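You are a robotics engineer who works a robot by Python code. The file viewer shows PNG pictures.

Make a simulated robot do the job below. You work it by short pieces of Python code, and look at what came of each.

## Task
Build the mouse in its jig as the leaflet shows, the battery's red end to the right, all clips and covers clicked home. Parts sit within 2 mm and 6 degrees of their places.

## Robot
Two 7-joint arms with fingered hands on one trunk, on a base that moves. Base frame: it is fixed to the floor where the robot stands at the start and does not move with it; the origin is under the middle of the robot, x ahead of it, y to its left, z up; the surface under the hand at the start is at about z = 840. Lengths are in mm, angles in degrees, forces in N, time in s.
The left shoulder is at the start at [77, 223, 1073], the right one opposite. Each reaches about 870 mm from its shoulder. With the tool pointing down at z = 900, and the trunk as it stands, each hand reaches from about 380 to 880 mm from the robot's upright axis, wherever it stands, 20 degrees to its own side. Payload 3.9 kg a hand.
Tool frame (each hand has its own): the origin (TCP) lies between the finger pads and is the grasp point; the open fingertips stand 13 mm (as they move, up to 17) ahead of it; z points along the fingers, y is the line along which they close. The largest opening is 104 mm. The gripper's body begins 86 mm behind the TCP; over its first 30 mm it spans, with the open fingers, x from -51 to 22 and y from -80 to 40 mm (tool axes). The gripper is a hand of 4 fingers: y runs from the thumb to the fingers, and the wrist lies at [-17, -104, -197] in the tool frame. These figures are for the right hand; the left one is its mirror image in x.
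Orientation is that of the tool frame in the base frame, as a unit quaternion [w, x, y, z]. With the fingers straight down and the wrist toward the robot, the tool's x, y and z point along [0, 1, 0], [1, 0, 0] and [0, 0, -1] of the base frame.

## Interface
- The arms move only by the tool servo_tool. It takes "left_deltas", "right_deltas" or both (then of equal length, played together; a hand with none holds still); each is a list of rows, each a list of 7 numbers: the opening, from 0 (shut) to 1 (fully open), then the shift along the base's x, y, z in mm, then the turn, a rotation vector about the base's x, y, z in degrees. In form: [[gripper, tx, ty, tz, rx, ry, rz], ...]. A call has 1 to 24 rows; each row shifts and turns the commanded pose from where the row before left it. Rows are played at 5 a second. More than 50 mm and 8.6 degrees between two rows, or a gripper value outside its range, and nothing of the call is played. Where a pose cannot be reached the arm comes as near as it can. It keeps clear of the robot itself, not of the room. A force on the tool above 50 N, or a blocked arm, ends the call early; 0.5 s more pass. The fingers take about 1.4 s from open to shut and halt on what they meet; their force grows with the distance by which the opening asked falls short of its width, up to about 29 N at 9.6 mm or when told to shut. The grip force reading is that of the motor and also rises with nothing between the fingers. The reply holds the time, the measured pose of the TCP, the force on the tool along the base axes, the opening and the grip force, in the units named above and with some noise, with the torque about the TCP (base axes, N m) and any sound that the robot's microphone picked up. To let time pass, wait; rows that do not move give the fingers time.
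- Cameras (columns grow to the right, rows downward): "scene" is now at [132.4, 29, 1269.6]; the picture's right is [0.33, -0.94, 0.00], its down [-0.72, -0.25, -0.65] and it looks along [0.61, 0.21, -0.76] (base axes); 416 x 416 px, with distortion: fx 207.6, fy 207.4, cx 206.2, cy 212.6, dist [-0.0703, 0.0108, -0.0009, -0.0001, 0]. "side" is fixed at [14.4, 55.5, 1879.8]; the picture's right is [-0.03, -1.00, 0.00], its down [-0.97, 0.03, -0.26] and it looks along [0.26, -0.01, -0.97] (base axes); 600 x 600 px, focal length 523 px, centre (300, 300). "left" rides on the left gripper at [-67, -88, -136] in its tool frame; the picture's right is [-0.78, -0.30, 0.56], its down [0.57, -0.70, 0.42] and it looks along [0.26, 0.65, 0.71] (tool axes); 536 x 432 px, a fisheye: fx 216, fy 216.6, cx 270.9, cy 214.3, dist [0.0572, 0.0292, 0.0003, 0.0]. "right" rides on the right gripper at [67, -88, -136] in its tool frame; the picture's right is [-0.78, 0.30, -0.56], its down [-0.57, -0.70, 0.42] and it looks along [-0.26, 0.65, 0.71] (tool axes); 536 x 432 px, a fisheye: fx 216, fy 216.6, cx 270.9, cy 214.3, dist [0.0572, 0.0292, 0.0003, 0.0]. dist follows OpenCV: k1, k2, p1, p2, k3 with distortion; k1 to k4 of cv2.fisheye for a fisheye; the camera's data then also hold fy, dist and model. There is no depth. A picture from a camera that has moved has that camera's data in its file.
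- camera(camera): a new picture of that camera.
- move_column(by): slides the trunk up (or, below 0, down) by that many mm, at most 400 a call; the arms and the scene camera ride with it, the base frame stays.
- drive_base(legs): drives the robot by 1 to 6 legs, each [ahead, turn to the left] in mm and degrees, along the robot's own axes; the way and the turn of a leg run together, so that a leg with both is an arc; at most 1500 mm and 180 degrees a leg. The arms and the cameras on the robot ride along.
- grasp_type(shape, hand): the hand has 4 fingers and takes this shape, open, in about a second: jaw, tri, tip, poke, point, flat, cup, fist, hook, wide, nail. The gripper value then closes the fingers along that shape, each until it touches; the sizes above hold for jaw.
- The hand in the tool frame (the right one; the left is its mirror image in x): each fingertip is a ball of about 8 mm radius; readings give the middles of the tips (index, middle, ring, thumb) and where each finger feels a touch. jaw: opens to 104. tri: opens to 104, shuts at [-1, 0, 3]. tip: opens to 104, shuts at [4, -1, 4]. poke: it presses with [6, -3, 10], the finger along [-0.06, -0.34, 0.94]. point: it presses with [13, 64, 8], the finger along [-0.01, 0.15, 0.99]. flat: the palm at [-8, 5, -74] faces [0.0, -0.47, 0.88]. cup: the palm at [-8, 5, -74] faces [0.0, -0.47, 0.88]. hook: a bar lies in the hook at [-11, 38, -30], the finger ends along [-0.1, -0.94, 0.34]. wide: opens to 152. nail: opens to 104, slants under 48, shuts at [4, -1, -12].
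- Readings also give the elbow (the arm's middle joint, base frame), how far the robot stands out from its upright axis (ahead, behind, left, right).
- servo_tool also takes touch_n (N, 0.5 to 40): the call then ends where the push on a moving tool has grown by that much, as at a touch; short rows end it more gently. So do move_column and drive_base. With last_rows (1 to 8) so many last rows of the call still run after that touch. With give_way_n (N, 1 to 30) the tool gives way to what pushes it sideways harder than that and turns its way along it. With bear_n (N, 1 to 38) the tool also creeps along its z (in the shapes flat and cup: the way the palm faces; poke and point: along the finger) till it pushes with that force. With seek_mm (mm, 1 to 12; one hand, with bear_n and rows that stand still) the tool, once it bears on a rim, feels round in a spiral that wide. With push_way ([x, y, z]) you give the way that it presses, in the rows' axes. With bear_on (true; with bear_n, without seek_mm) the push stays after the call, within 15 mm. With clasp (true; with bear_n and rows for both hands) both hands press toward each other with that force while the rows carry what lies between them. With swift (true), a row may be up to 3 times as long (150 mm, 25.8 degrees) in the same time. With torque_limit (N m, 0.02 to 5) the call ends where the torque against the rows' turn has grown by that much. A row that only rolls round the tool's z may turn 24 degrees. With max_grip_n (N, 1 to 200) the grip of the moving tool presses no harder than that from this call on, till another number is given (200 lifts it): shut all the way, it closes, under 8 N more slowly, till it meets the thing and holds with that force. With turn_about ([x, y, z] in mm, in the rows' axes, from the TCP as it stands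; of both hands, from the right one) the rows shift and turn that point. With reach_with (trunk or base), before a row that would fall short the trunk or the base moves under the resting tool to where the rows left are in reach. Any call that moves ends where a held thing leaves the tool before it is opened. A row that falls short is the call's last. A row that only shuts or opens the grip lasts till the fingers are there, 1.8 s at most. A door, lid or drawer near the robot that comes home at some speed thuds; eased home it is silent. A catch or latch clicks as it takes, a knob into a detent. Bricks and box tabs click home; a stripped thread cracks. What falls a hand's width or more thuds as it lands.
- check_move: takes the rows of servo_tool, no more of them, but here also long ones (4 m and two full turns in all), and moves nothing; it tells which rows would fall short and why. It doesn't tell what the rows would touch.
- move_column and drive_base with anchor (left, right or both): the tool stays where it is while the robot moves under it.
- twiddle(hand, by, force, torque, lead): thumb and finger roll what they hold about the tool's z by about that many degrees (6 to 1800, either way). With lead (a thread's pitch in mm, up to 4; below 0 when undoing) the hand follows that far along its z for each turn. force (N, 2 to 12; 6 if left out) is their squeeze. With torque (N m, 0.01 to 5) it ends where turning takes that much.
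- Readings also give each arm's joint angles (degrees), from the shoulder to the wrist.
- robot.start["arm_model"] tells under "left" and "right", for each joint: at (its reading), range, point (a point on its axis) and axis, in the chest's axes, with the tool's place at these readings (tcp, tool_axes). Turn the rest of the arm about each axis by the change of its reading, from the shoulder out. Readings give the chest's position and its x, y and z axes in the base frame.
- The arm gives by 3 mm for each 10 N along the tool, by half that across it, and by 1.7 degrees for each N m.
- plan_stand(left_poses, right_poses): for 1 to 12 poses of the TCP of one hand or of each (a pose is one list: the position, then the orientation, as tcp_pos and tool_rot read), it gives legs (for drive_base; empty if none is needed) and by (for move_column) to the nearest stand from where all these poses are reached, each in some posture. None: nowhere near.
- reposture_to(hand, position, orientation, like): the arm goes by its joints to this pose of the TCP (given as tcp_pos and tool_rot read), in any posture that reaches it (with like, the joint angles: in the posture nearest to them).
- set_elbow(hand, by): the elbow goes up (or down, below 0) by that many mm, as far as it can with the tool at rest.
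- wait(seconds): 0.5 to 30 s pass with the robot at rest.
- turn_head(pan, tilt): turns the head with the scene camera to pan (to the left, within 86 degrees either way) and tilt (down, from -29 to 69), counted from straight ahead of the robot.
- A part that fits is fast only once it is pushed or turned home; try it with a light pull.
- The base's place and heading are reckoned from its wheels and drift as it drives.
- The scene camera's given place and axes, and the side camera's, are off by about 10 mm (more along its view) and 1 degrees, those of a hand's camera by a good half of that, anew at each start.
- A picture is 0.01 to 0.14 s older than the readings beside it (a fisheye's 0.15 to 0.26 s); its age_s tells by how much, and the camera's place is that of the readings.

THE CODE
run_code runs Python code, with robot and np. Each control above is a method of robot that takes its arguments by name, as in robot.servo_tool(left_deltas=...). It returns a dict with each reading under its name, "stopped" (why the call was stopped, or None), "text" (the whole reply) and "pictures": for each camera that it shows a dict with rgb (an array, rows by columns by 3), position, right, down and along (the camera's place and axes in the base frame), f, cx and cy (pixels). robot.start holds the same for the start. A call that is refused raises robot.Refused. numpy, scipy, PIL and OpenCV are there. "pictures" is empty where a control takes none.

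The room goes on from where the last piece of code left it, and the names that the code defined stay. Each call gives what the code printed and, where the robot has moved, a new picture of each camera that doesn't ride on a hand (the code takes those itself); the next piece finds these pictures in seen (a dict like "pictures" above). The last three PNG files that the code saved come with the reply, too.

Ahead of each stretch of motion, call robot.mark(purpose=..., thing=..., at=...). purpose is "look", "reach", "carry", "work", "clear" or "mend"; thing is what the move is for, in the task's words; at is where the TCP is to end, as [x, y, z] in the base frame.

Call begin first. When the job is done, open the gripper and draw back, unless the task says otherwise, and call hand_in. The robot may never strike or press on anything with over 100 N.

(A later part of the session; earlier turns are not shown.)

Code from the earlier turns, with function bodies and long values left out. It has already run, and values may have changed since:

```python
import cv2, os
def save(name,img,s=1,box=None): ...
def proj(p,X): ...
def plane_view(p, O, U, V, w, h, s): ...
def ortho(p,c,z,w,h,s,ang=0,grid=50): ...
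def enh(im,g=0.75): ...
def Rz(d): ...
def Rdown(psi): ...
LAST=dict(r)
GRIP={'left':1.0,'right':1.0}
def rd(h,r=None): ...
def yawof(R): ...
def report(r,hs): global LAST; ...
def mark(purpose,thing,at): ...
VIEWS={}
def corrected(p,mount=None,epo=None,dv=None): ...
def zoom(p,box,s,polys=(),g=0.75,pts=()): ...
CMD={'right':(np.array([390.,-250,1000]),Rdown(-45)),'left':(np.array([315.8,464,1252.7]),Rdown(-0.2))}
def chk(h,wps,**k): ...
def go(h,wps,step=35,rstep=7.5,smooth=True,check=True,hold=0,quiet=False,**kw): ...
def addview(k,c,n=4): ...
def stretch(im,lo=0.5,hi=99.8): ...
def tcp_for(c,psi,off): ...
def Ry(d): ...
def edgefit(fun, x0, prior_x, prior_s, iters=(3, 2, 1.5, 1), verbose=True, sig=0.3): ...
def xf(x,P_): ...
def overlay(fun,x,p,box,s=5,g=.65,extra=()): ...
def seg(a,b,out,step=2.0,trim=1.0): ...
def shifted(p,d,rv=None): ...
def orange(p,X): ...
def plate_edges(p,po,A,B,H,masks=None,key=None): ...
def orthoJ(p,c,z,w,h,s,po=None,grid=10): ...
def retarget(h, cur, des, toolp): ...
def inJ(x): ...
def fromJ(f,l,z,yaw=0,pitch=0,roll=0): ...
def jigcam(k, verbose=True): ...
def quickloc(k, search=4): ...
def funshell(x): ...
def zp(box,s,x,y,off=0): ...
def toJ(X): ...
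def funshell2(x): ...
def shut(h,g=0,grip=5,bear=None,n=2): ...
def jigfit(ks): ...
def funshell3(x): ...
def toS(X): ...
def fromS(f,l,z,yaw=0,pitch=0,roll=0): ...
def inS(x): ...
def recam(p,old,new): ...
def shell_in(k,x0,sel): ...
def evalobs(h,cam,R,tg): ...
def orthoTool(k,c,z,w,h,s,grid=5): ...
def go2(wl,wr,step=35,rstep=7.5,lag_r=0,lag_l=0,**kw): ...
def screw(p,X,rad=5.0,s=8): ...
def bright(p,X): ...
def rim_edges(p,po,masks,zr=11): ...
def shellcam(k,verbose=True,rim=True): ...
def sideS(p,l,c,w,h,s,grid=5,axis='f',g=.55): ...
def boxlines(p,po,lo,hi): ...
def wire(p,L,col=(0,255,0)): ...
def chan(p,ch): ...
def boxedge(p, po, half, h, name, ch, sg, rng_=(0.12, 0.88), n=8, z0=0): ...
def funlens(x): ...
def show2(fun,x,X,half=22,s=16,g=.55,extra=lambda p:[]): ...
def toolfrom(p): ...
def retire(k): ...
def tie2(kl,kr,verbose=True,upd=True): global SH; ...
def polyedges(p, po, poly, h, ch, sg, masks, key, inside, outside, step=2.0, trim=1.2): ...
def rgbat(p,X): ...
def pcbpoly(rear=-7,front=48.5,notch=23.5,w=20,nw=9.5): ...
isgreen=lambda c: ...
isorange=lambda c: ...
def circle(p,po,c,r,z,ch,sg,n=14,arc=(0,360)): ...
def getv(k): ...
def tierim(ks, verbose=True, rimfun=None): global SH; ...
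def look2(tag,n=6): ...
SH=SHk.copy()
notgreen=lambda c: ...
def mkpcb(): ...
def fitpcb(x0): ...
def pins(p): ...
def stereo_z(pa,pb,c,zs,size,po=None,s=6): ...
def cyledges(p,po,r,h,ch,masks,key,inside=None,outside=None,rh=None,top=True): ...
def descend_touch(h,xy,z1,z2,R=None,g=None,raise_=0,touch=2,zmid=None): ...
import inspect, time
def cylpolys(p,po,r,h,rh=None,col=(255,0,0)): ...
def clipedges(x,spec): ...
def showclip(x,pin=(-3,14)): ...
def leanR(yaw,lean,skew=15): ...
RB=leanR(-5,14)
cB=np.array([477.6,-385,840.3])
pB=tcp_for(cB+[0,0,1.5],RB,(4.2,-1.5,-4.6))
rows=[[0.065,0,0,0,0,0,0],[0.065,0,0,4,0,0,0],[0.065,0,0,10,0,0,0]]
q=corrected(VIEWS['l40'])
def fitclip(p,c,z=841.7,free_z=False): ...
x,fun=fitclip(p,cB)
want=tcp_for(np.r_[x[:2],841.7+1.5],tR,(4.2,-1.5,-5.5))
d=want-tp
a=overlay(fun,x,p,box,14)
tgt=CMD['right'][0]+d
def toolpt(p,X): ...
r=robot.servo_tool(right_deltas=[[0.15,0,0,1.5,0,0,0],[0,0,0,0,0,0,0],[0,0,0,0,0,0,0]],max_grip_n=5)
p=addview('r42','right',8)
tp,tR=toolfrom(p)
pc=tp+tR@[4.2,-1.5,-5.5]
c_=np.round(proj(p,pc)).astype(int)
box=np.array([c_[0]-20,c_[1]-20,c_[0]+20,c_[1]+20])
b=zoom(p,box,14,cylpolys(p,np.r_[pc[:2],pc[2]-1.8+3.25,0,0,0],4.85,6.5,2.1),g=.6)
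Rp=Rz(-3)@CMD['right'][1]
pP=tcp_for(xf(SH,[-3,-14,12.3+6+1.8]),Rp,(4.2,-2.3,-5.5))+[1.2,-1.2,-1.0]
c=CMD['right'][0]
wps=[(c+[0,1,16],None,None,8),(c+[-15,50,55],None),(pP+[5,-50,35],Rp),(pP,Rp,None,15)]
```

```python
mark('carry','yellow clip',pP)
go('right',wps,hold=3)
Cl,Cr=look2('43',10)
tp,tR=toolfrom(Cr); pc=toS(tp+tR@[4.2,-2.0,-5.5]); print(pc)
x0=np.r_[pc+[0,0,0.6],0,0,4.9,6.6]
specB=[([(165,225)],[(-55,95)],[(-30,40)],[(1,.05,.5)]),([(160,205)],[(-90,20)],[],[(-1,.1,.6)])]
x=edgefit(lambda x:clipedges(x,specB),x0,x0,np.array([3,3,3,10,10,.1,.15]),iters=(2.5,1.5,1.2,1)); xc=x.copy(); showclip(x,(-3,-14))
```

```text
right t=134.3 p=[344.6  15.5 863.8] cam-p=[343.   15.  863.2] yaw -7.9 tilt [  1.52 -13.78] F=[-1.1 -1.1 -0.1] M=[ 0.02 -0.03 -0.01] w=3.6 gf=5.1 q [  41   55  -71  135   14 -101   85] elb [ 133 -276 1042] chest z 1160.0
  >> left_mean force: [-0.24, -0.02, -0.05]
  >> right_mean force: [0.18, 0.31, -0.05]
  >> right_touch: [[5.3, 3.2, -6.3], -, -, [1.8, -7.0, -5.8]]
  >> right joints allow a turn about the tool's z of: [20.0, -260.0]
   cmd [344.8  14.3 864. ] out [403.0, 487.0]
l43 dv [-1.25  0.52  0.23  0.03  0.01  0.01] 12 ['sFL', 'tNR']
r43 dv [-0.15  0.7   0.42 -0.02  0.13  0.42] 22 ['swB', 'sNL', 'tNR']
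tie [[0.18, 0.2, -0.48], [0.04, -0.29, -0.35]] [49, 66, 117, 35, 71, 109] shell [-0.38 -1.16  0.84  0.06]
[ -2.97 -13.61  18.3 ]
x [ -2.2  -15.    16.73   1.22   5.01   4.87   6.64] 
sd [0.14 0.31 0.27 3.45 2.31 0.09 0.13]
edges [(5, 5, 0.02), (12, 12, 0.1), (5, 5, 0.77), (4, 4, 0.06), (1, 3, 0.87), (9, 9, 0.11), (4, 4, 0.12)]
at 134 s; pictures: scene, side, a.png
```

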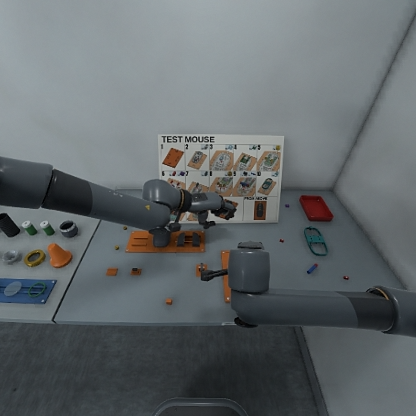

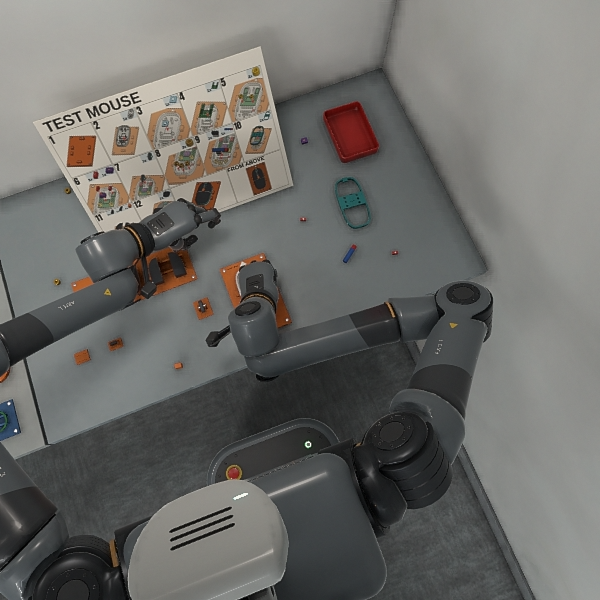

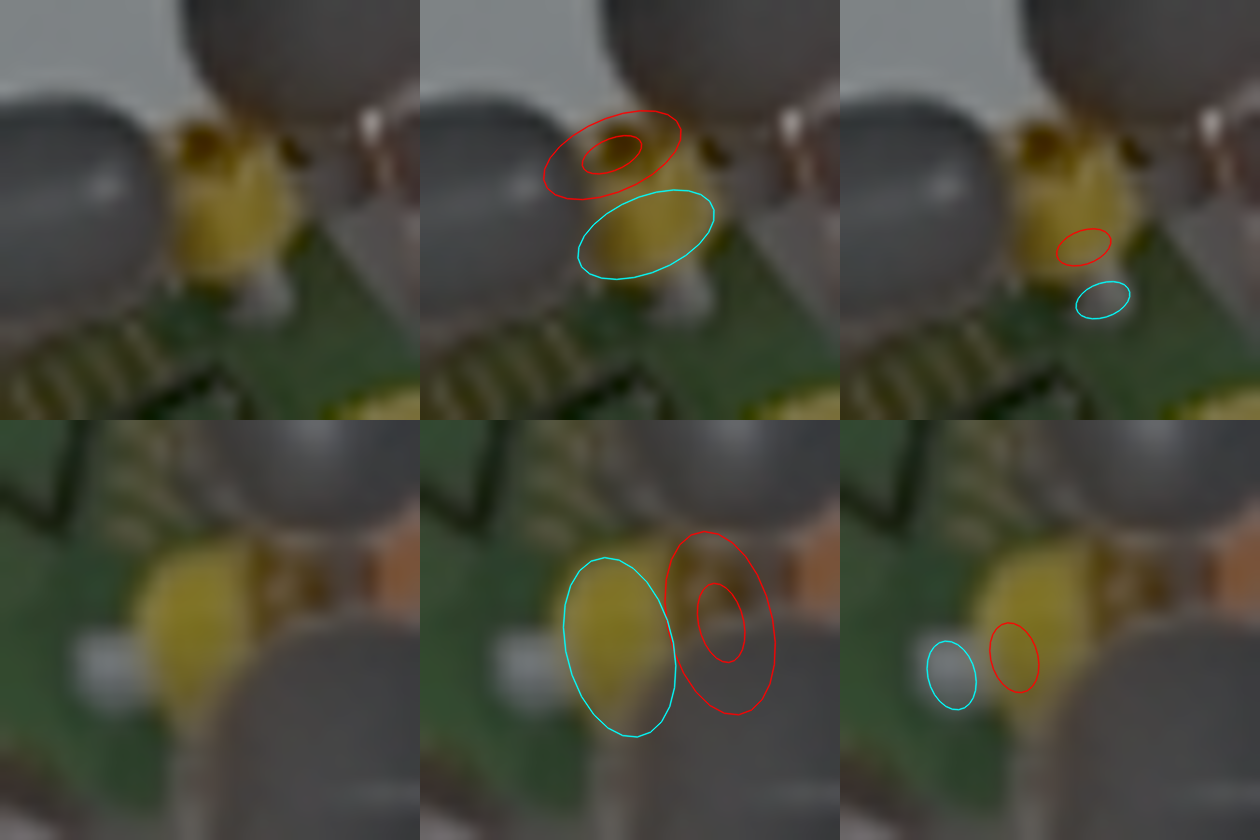

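```python
pc=toS(tp+tR@[3.6,-1.6,-6.0]); print(pc)
specB=[([(165,225)],[(-55,95)],[],[(1,.05,.5)]),([],[(-90,20)],[(-70,-10)],[(-1,.1,.6)])]
x0=np.r_[pc+[0,0.1,-1.2],0,3,4.9,6.6]
x=edgefit(lambda x:clipedges(x,specB),x0,x0,np.array([1,.35,2,6,6,.2,.15]),iters=(2,1.5,1.2,1)); xc=x.copy(); showclip(x,(-3,-14))
```

```text
[ -2.68 -14.13  18.94]
x [ -2.31 -14.37  17.16   2.16   3.83   4.66   6.66] 
sd [0.14 0.25 0.22 3.01 1.74 0.12 0.13]
edges [(5, 5, 0.11), (12, 12, 0.12), (4, 4, 0.11), (9, 9, 0.13), (4, 5, 0.12), (4, 4, 0.13)]
at 134 s; pictures: a.png
```

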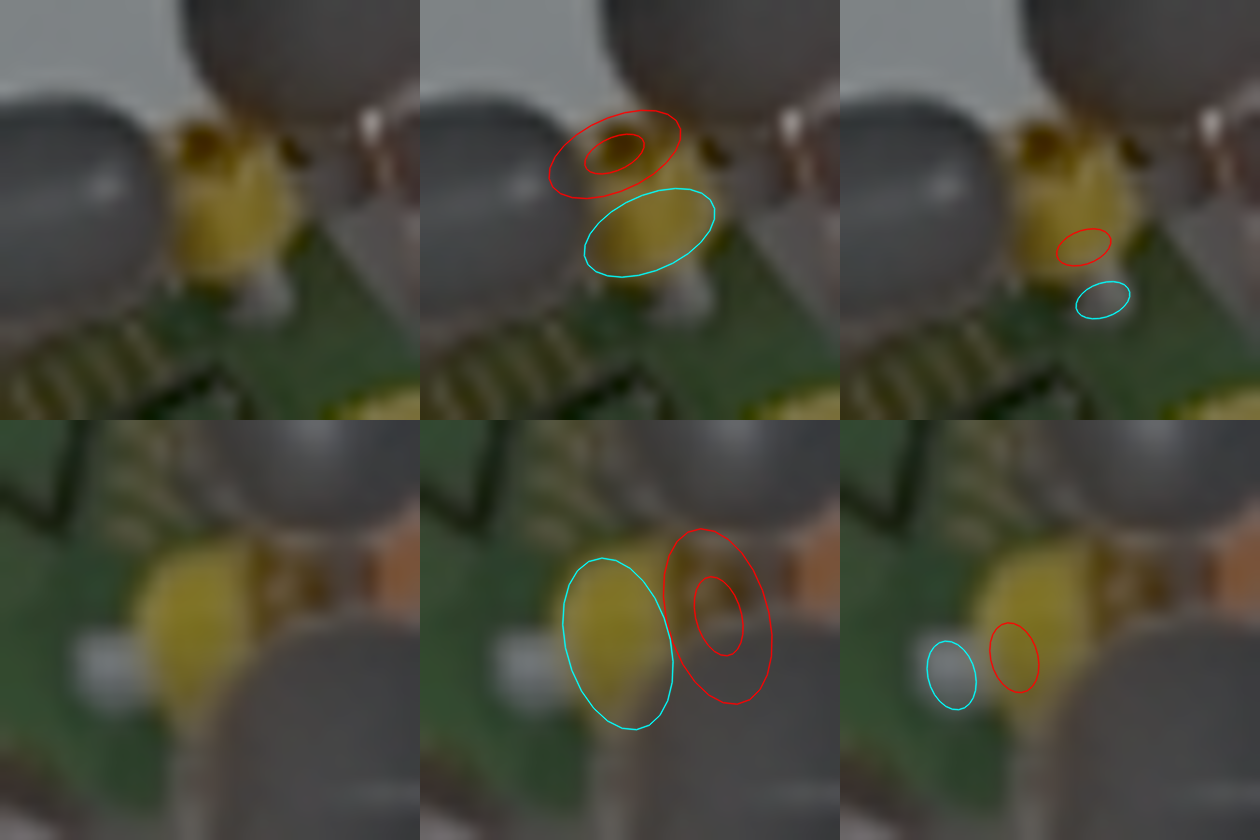

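```python
c=CMD['right'][0].copy(); z_hover=rd('right')[0][2]
mark('work','yellow clip',c+[-0.6,0.3,-6.5])
r=go('right',[(c+[-0.7,0.3,-0.5],None,None,1.5),(c+[-0.7,0.3,-9.5],None,None,1.0)],smooth=False,touch_n=3)
print(rd('right')[0][2]-z_hover)
cxy=c[:2]+[-0.7,0.3]
time.sleep(.3)
Cl,Cr=look2('44',10)
x0=xc.copy(); x0[2]+=rd('right')[0][2]-z_hover; x0[:2]=[-3,-14]; x0[3:5]=0
x=edgefit(lambda x:clipedges(x,specB),x0,x0,np.array([1,.5,3,10,10,.1,.15]),iters=(2,1.5,1.2,1)); showclip(x,(-3,-14))
```

```text
right t=136.5 p=[342.6  15.6 857.1] cam-p=[342.6  16.3 857.5] yaw -8.0 tilt [  1.45 -13.66] F=[-0.6  0.   0.8] M=[-0.   -0.03  0.01] w=4.4 gf=5.7 q [  41   55  -72  134   14 -101   86] elb [ 134 -275 1043] chest z 1160.5
  >> right_touch: [[4.9, 3.2, -6.3], -, -, [3.1, -7.3, -5.8]]
  >> right joints allow a turn about the tool's z of: [20.0, -190.0]
  >> heard: snap
  >> stopped in row 9 (right hand): the force on the tool changed by as much as was asked; the commanded pose now lies on the row's line, as far along as the tool got
  STOPPED: stopped in row 9 (right hand): the force on the tool changed by as much as was asked; the commanded pose now lies on the row's line, as far along as the tool got
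   cmd [342.6  15.6 857.1] out [403.0, 485.0]
-6.699999999999932
l44 dv [-1.13  0.36  0.25  0.03  0.01  0.  ] 12 ['sFL', 'tNR']
r44 dv [-0.09  0.58  0.35 -0.05  0.04  0.07] 19 ['sNL', 'tNR']
tie [[0.08, -0.17, -0.49], [0.0, -0.55, -0.14]] [44, 64, 110, 33, 71, 107] shell [-0.41 -0.79  0.84  0.04]
x [ -3.21 -13.58  11.52  -3.15   3.63   4.73   6.75] 
sd [0.14 0.25 0.24 3.11 1.79 0.09 0.13]
edges [(5, 5, 0.26), (12, 12, 0.07), (4, 4, 0.08), (9, 9, 0.02), (5, 5, 0.14), (4, 4, 0.22)]
at 137 s; pictures: scene, side, a.png
```

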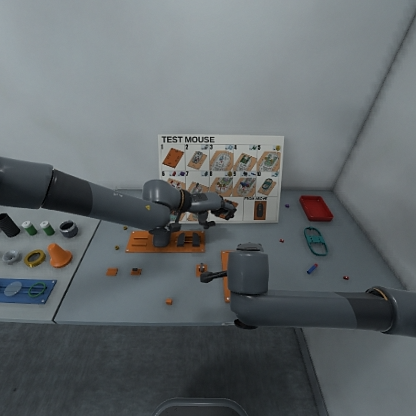

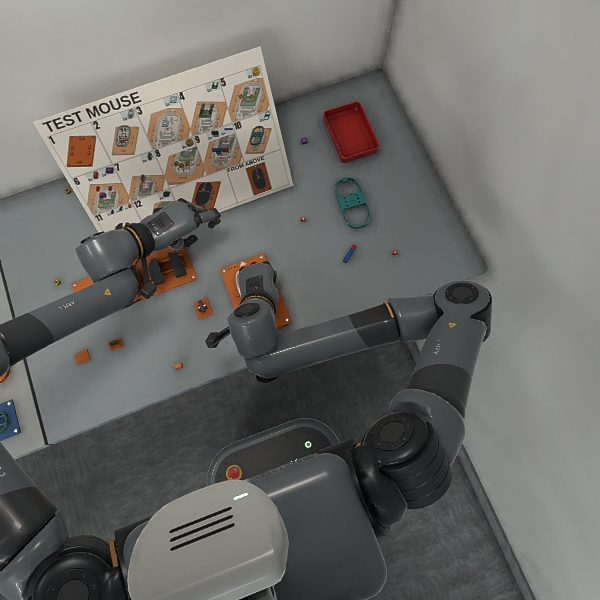

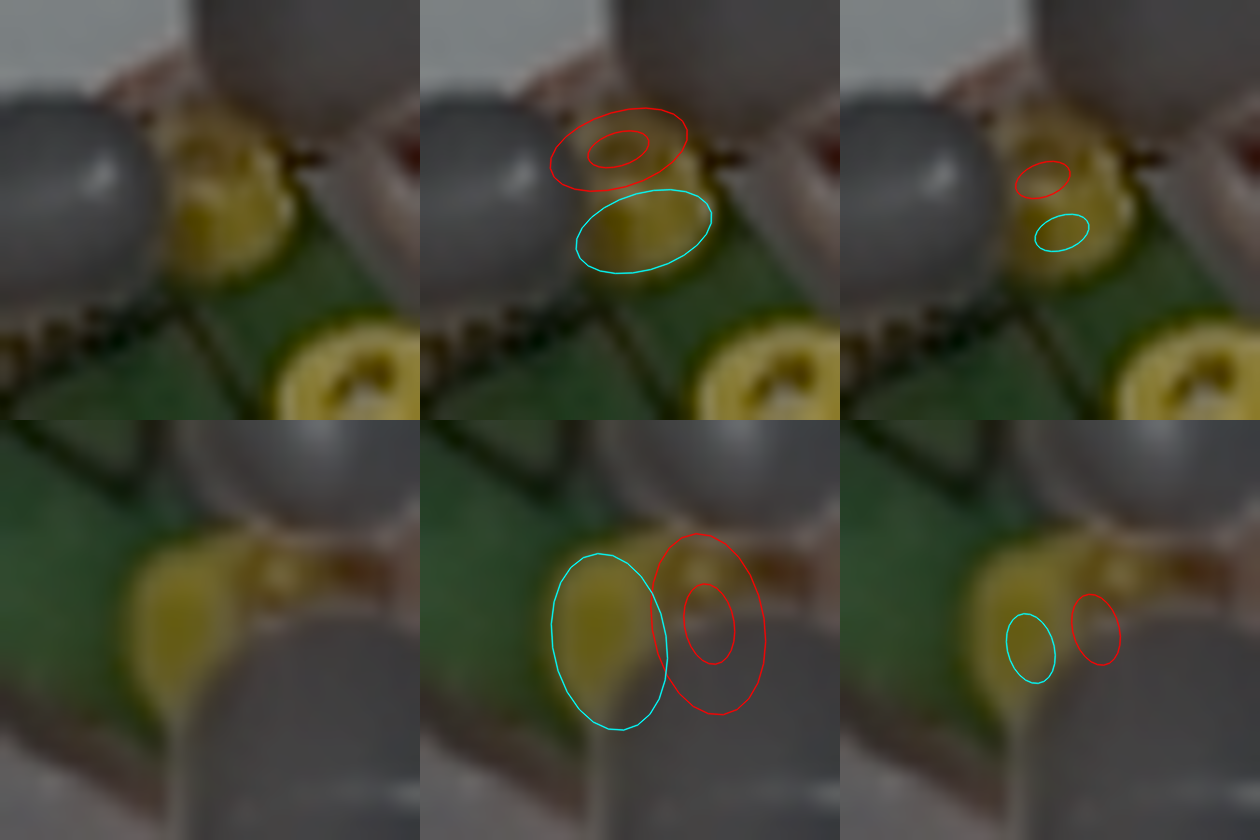

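```python
Cl40=tierim(['l40'])[0]
a=orthoJ(Cl40,(20,0),8.6,70,70,10,po=SH,grid=5)
ims=[]
for k in ['r1','r2','r4','r14','r17','r34','r36','r44','r26','l40']:
    try: p=corrected(getv(k))
    except Exception as e: print(k,e); continue
    for nm,c in (('A',[473,-116.5,848]),('B',[327,-273,848])):
        d=np.linalg.norm(p['position']-c); u=proj(p,np.array(c,float))
        if 20<u[0]<516 and 20<u[1]<412 and d<420:
            print(k,nm,round(d),np.round(u)); im=ortho(p,c[:2],848,30,30,9) if False else stretch(plane_view(p,c,[0,-1,0],[1,0,0],30,30,9)).copy(); cv2.putText(im,k+nm,(3,14),0,.5,(255,255,0),1); ims.append(im)
while len(ims)%5: ims.append(ims[0]*0)
save('b.png',np.vstack([np.hstack(ims[i:i+5]) for i in range(0,len(ims),5)])); save('a.png',a)
```

```text
tie [[0.29, 0.39, -0.8]] [55, 66, 160] shell [-0.72 -1.18  0.84  0.09]
r1 A 299 [ 91. 245.]
r1 B 313 [238. 328.]
r2 B 209 [234. 378.]
r4 B 212 [291. 359.]
r34 A 149 [178. 265.]
r36 A 346 [371. 235.]
r44 A 334 [337. 222.]
r44 B 413 [378. 339.]
l40 A 369 [325. 181.]
at 137 s; pictures: b.png, a.png
```

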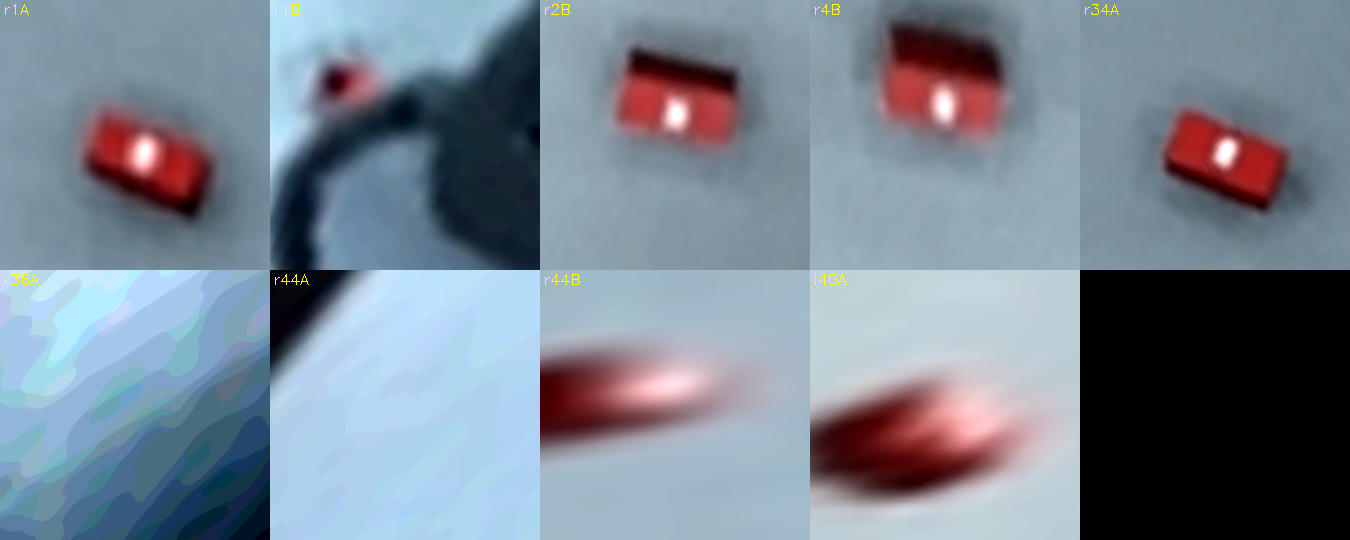

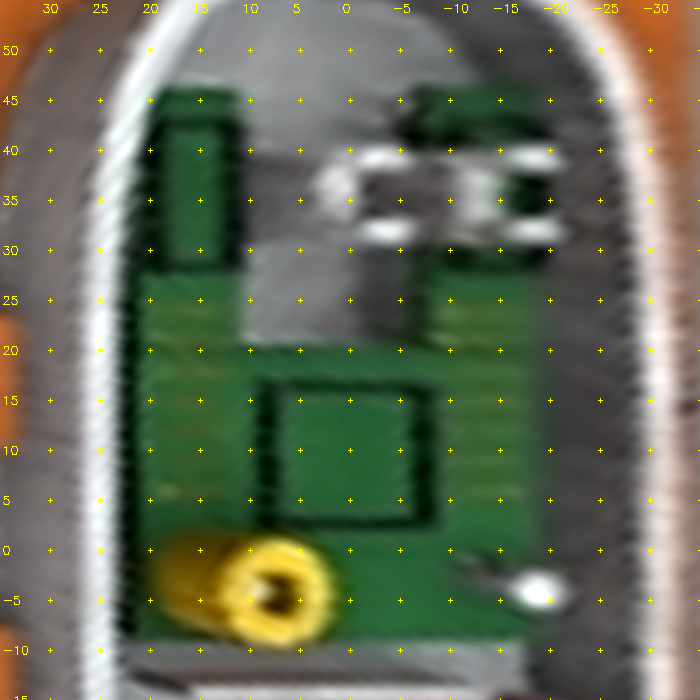

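```python
c=np.r_[cxy,CMD['right'][0][2]]; CMD['right']=(c,CMD['right'][1])
cA=np.array([471.3,-117.7,840.3]); RA=Rdown(58)
pA=tcp_for(cA,RA,(4.2,-1.5,-4.6))
CMD_=CMD['right']; CMD['right']=(c+[0,0,14],CMD_[1])
wps=[(c+[10,-12,36],None,0.1),(pA+[-15,15,45],RA,0.17),(pA+[0,0,20],RA,0.17,20)]
ok=chk('right',wps); CMD['right']=CMD_
mark('clear','yellow clip',c+[0,0,14])
rows=[[0.075,0,0,0,0,0,0],[0.075,0,0,4,0,0,0],[0.075,0,0,10,0,0,0]]
r=robot.servo_tool(right_deltas=rows); GRIP['right']=0.075; CMD['right']=(c+[0,0,14],CMD['right'][1]); report(r,['right'])
mark('reach','red switch',pA+[0,0,20])
go('right',wps,hold=2)
addview('r45','right',8); quickloc('r45'); p=corrected(VIEWS['r45']); retire('r45')
addview('l45','left',8); quickloc('l45'); q=corrected(VIEWS['l45']); retire('l45')
def boxpolys(p,po,a,b,h,z0=0):
    P_=np.array([[a,b],[-a,b],[-a,-b],[a,-b],[a,b]])
    return [(proj(p,xf(po,np.c_[P_,np.full(5,h)])),(0,255,0)),(proj(p,xf(po,np.c_[P_,np.full(5,z0)])),(0,255,255))]
def zat(p,X,half,s,polys=(),g=.65):
    c_=np.round(proj(p,np.asarray(X,float))).astype(int); c_=np.clip(c_,half,[535-half,431-half]); box=np.array([c_[0]-half,c_[1]-half,c_[0]+half,c_[1]+half]); return zoom(p,box,s,list(polys),g)
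po=np.r_[cA[:2],841.7,69,0,0]
save('a.png',np.hstack([zat(p,cA+[0,0,4],25,14,boxpolys(p,po,6.5,3,6.5)),zat(q,xf(SH,[10,0,8]),50,7)])); save('b.png',enh(p['rgb'],.7),2)
```

```text
13 rows: every row is in reach
right t=137.6 p=[342.9  14.5 872.1] cam-p=[342.9  15.8 872. ] yaw -7.9 tilt [  1.47 -13.78] F=[-0.3 -0.6  0.3] M=[0.05 0.02 0.05] w=7.3 gf=0.1 q [  42   56  -70  136   16 -102   86] elb [ 137 -275 1045] chest z 1160.5
  >> right joints allow a turn about the tool's z of: [20.0, -270.0]
right t=140.8 p=[ 475.7 -117.8  855.7] cam-p=[ 475.3 -117.1  856.8] yaw 57.9 tilt [ 0.51 -0.02] F=[ 0.8 -0.6 -0.2] M=[-0.01 -0.02  0.  ] w=17.4 gf=0.1 q [ 48  75 -56  99 102 -47 -34] elb [ 107 -325 1132] chest z 1160.2
  >> left_mean force: [0.24, -0.38, -0.21]
  >> right_mean force: [0.03, 0.67, -0.47]
  >> right joints allow a turn about the tool's z of: [180.0, -150.0]
   cmd [ 475.7 -118.7  855.7] out [403.0, 539.0]
r45 dv [-0.63  0.76  0.01  0.12  0.17 -0.04] 53 ['swA', 'batt', 'sFR', 'tNR']
l45 dv [-1.04  0.32  0.11  0.05  0.    0.  ] 13 ['swB', 'sFL', 'tNR']
at 141 s; pictures: scene, side, a.png, b.png
```

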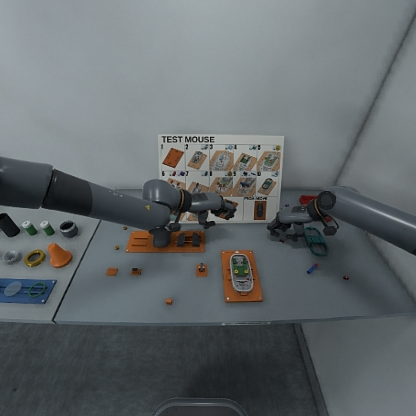

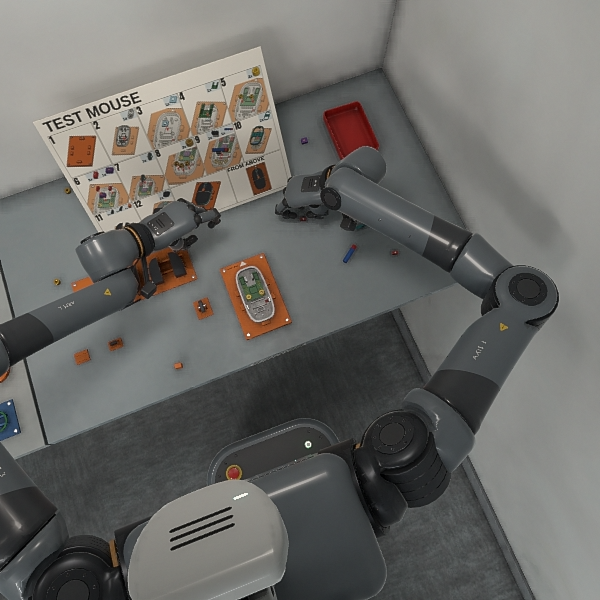

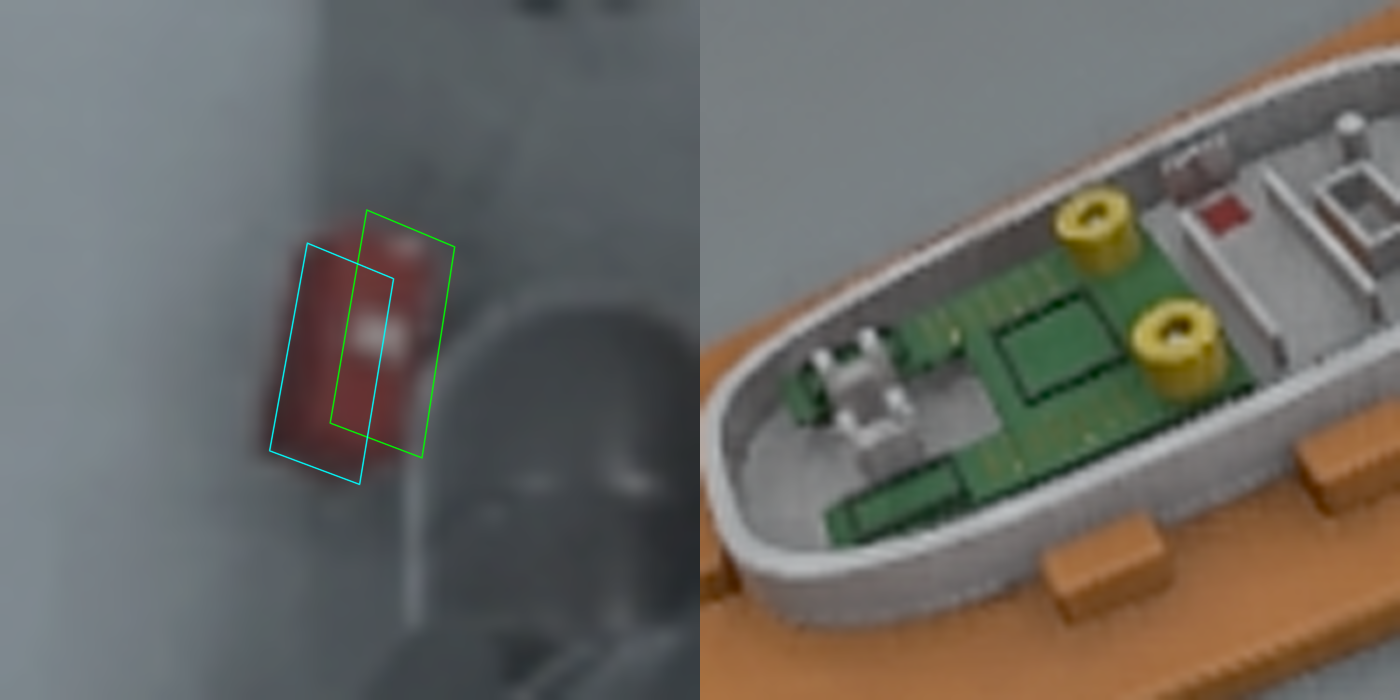

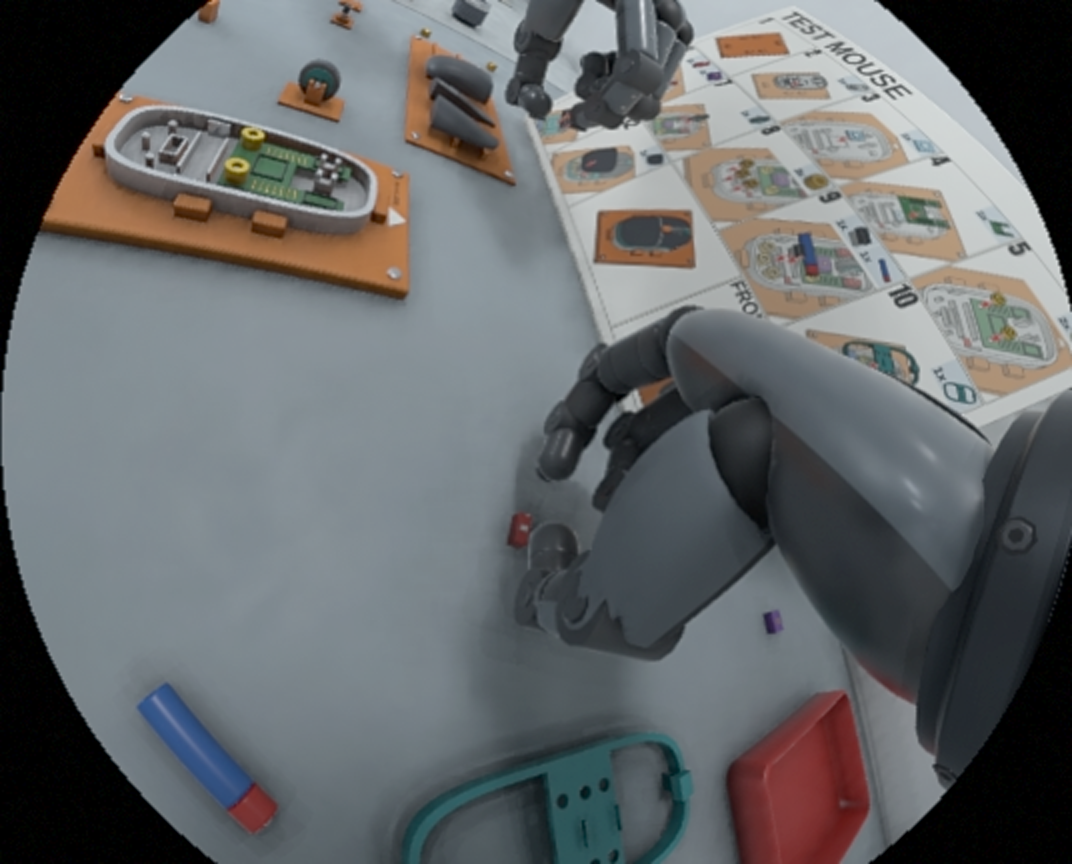

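```python
def silbox(p,po,a,b,h,ch,masks,key,inside,outside,step=1.5,trim=1.0):
    return polyedges(p,po,[(a,b),(-a,b),(-a,-b),(a,-b)],h,ch,-1,masks,key,inside,outside,step,trim)
red=lambda v:v[:,0]-v[:,1]>12
notred=lambda v:v[:,0]-v[:,1]<6
vs=[p,corrected(getv('r34')),corrected(getv('r1'))]; masks={}
def fun(x):
    out=[]
    for i,v in enumerate(vs):
        d=np.zeros(2) if i==0 else x[6+2*(i-1):8+2*(i-1)]
        out+=silbox(v,np.r_[x[:2]+d,841.7,x[2],0,0],x[3],x[4],x[5],'r',masks,i,lambda v:v[:,0]>-1,lambda v:v[:,0]>-1)
    return out
x0=np.r_[cA[:2],69,6.5,3,6,0,0,0,0]
x=edgefit(fun,x0,x0,np.array([2,2,5,1,1,2,.6,.6,.6,.6]),iters=(2,1.5,1)); xsw=x.copy()
ims=[]
for v in vs:
    c_=np.round(proj(v,cA+[0,0,4])).astype(int); box=np.array([c_[0]-14,c_[1]-14,c_[0]+14,c_[1]+14]); ims.append(overlay(fun,x,v,box,16))
save('a.png',np.hstack(ims))
Tl,Tr=tierim(['l45','r45'])
def pk(v):
    im=orthoJ(v,(22,0),8.6,56,56,13,po=SH,grid=0)
    def px(f,l): return ((28-l)*13-.5,(50-f)*13-.5)
    for (f,l,a,b) in [(35.6,14.7,6.9,3.35),(35.6,-14.7,6.9,3.35),(9.4,0,6.3,7.3)]:
        cv2.polylines(im,[np.round(np.array([px(f+a,l+b),px(f-a,l+b),px(f-a,l-b),px(f+a,l-b)])*16).astype(np.int32)],True,(255,0,255),1,cv2.LINE_AA,4)
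    return im
save('b.png',np.hstack([pk(Tl),pk(Tr)]))
```

```text
x [ 470.93 -117.67   68.32    6.12    2.65    5.49    0.56   -0.14    0.54    0.1 ] 
sd [0.26 0.19 1.   0.11 0.14 0.64 0.19 0.21 0.22 0.24]
edges [(8, 8, 0.14), (4, 4, 0.31), (8, 8, 0.12), (4, 4, 0.06), (8, 8, 0.07), (4, 4, 0.05), (8, 8, 0.11), (4, 4, 0.06), (8, 8, 0.12), (4, 4, 0.12), (8, 8, 0.01), (4, 4, 0.06)]
tie [[-0.19, 0.16, -0.33], [-0.45, -1.9, 0.22]] [55, 66, 160, 42, 66, 160] shell [-0.38 -0.32  0.84 -0.45]
at 141 s; pictures: a.png, b.png
```

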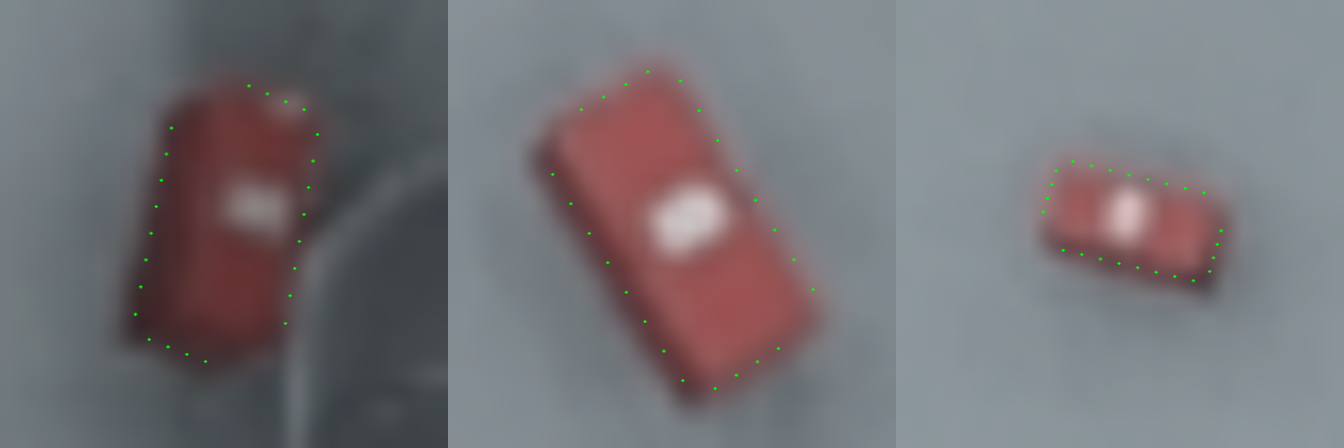

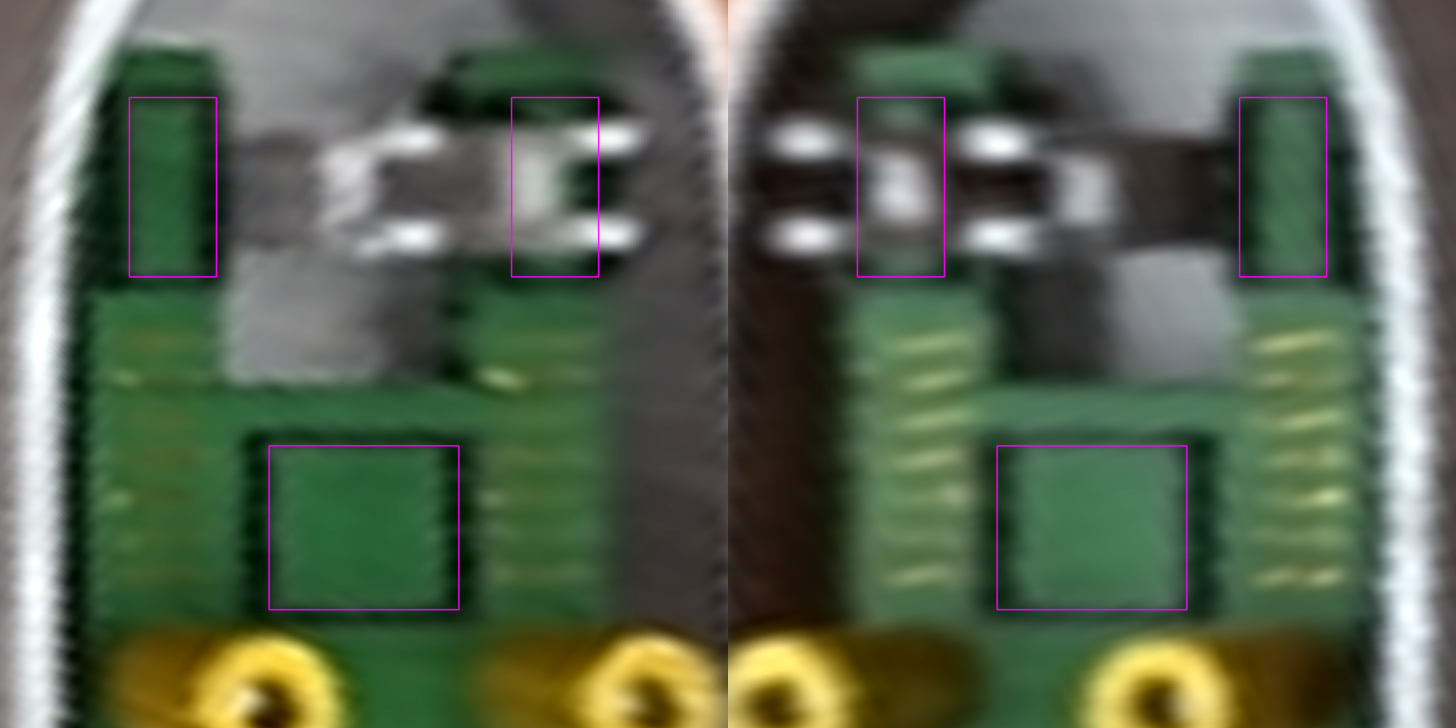

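```python
print(LAST['right_fingertips'][::3])
tp,tR=toolfrom(p); print('tool',tp,yawof(tR),'cmd',CMD['right'][0],'rd',rd('right')[0])
RA=Rdown(xsw[2]-11+ (58-yawof(tR)))
want=tcp_for(np.r_[xsw[:2],841.7],Rz(xsw[2]-11-yawof(tR))@tR,(4.0,-1.7,-5.5)); d=want-tp; print('d',d)
tgt=CMD['right'][0]+d
mark('reach','red switch',tgt+[0,0,2.5])
r=descend_touch('right',tgt[:2],tgt[2]+3,tgt[2]-3,R=RA,raise_=3.0,touch=2)
time.sleep(.3)
p=addview('r46','right',8); retire('r46'); tp,tR=toolfrom(p)
pc=tp+tR@[4.0,-1.7,-5.5]; print('pinch',pc,yawof(tR)); print(LAST['right_fingertips'][::3])
po=np.r_[pc[:2],pc[2]-2.3,yawof(tR)+11,0,0]
save('a.png',np.hstack([zat(p,pc,22,16),zat(p,pc,22,16,boxpolys(p,po,6.25,2.75,5.6))]))
```

```text
[[9.0, 16.6, -11.8], [0.5, -17.2, -12.8]]
tool [ 474.3529547  -116.16460259  856.594959  ] 57.89889500397295 cmd [ 475.6566809  -118.65358877  855.7       ] rd [ 475.68414634 -117.84312843  855.7       ]
d [  0.89385619  -2.22060951 -20.37096276]
right t=143.1 p=[ 477.5 -120.   835.8] cam-p=[ 475.6 -119.5  835.1] yaw 57.4 tilt [0.44 0.08] F=[-0.8 -0.6  0.1] M=[ 0.01 -0.01  0.01] w=17.8 gf=0.0 q [ 47  73 -58  97 102 -45 -35] elb [ 109 -324 1129] chest z 1163.9
  >> right_touch: [[8.5, 16.5, -4.3], -, -, -]
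  >> right joints allow a turn about the tool's z of: [180.0, -150.0]
  >> stopped in row 9 (right hand): the force on the tool changed by as much as was asked; the commanded pose now lies on the row's line, as far along as the tool got
  STOPPED: stopped in row 9 (right hand): the force on the tool changed by as much as was asked; the commanded pose now lies on the row's line, as far along as the tool got
pinch [ 471.31400177 -118.81112572  840.52578341] 57.36885659835049
[[9.0, 16.6, -11.8], [-0.3, -16.4, -14.3]]
at 143 s; pictures: scene, side, a.png
```

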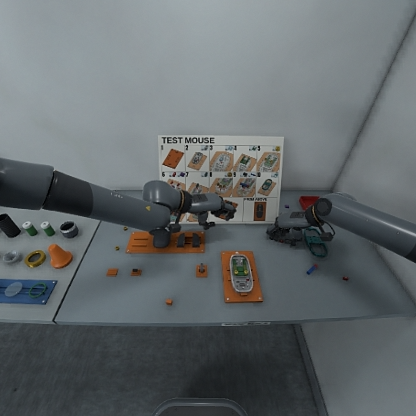

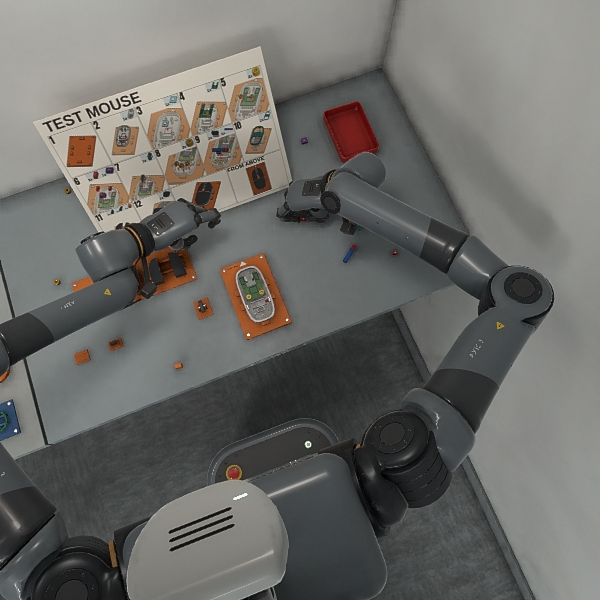

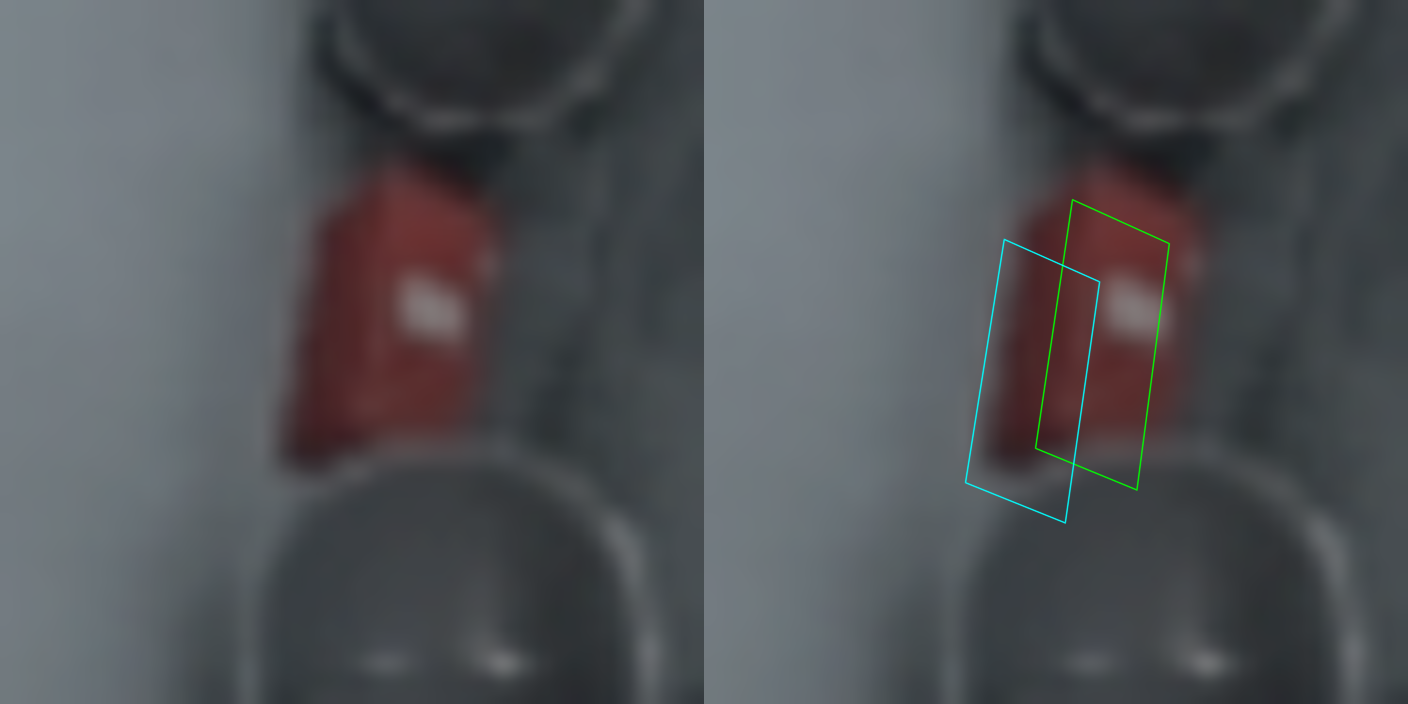

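```python
r=robot.servo_tool(right_deltas=[[0.17,0,0,3.0,0,0,0],[0,0,0,0,0,0,0],[0,0,0,0,0,0,0]],max_grip_n=5); GRIP['right']=0; report(r,['right'])
CMD['right']=(CMD['right'][0]+[0,0,3],CMD['right'][1])
print(r['right_fingertips'][::3])
time.sleep(.3)
p=addview('r47','right',10); retire('r47'); tp,tR=toolfrom(p)
pc=tp+tR@[4.0,-1.7,-5.5]; print('pinch',pc,yawof(tR))
po=np.r_[pc[:2],pc[2]-2.6,yawof(tR)+11,0,0]
save('a.png',np.hstack([zat(p,pc,22,16),zat(p,pc,22,16,boxpolys(p,po,6.25,2.75,5.6))]))
```

```text
right t=144.6 p=[ 475.8 -119.   839. ] cam-p=[ 474.5 -117.7  839. ] yaw 57.4 tilt [0.39 0.11] F=[-0.3  0.1  1.4] M=[ 0.    0.01 -0.01] w=6.7 gf=4.8 q [ 47  73 -57  97 102 -45 -35] elb [ 110 -324 1129] chest z 1163.9
  >> left_mean force: [0.06, -0.16, -0.07]
  >> right_mean force: [0.03, 0.04, 1.68]
  >> right_touch: [[4.6, 3.2, -6.5], -, -, [2.2, -8.8, -6.0]]
  >> right joints allow a turn about the tool's z of: [180.0, -150.0]
[[7.5, 8.7, -10.5], [-0.4, -13.5, -12.7]]
pinch [ 470.13160489 -117.02700347  844.44601702] 57.41836489860365
at 145 s; pictures: scene, side, a.png
```

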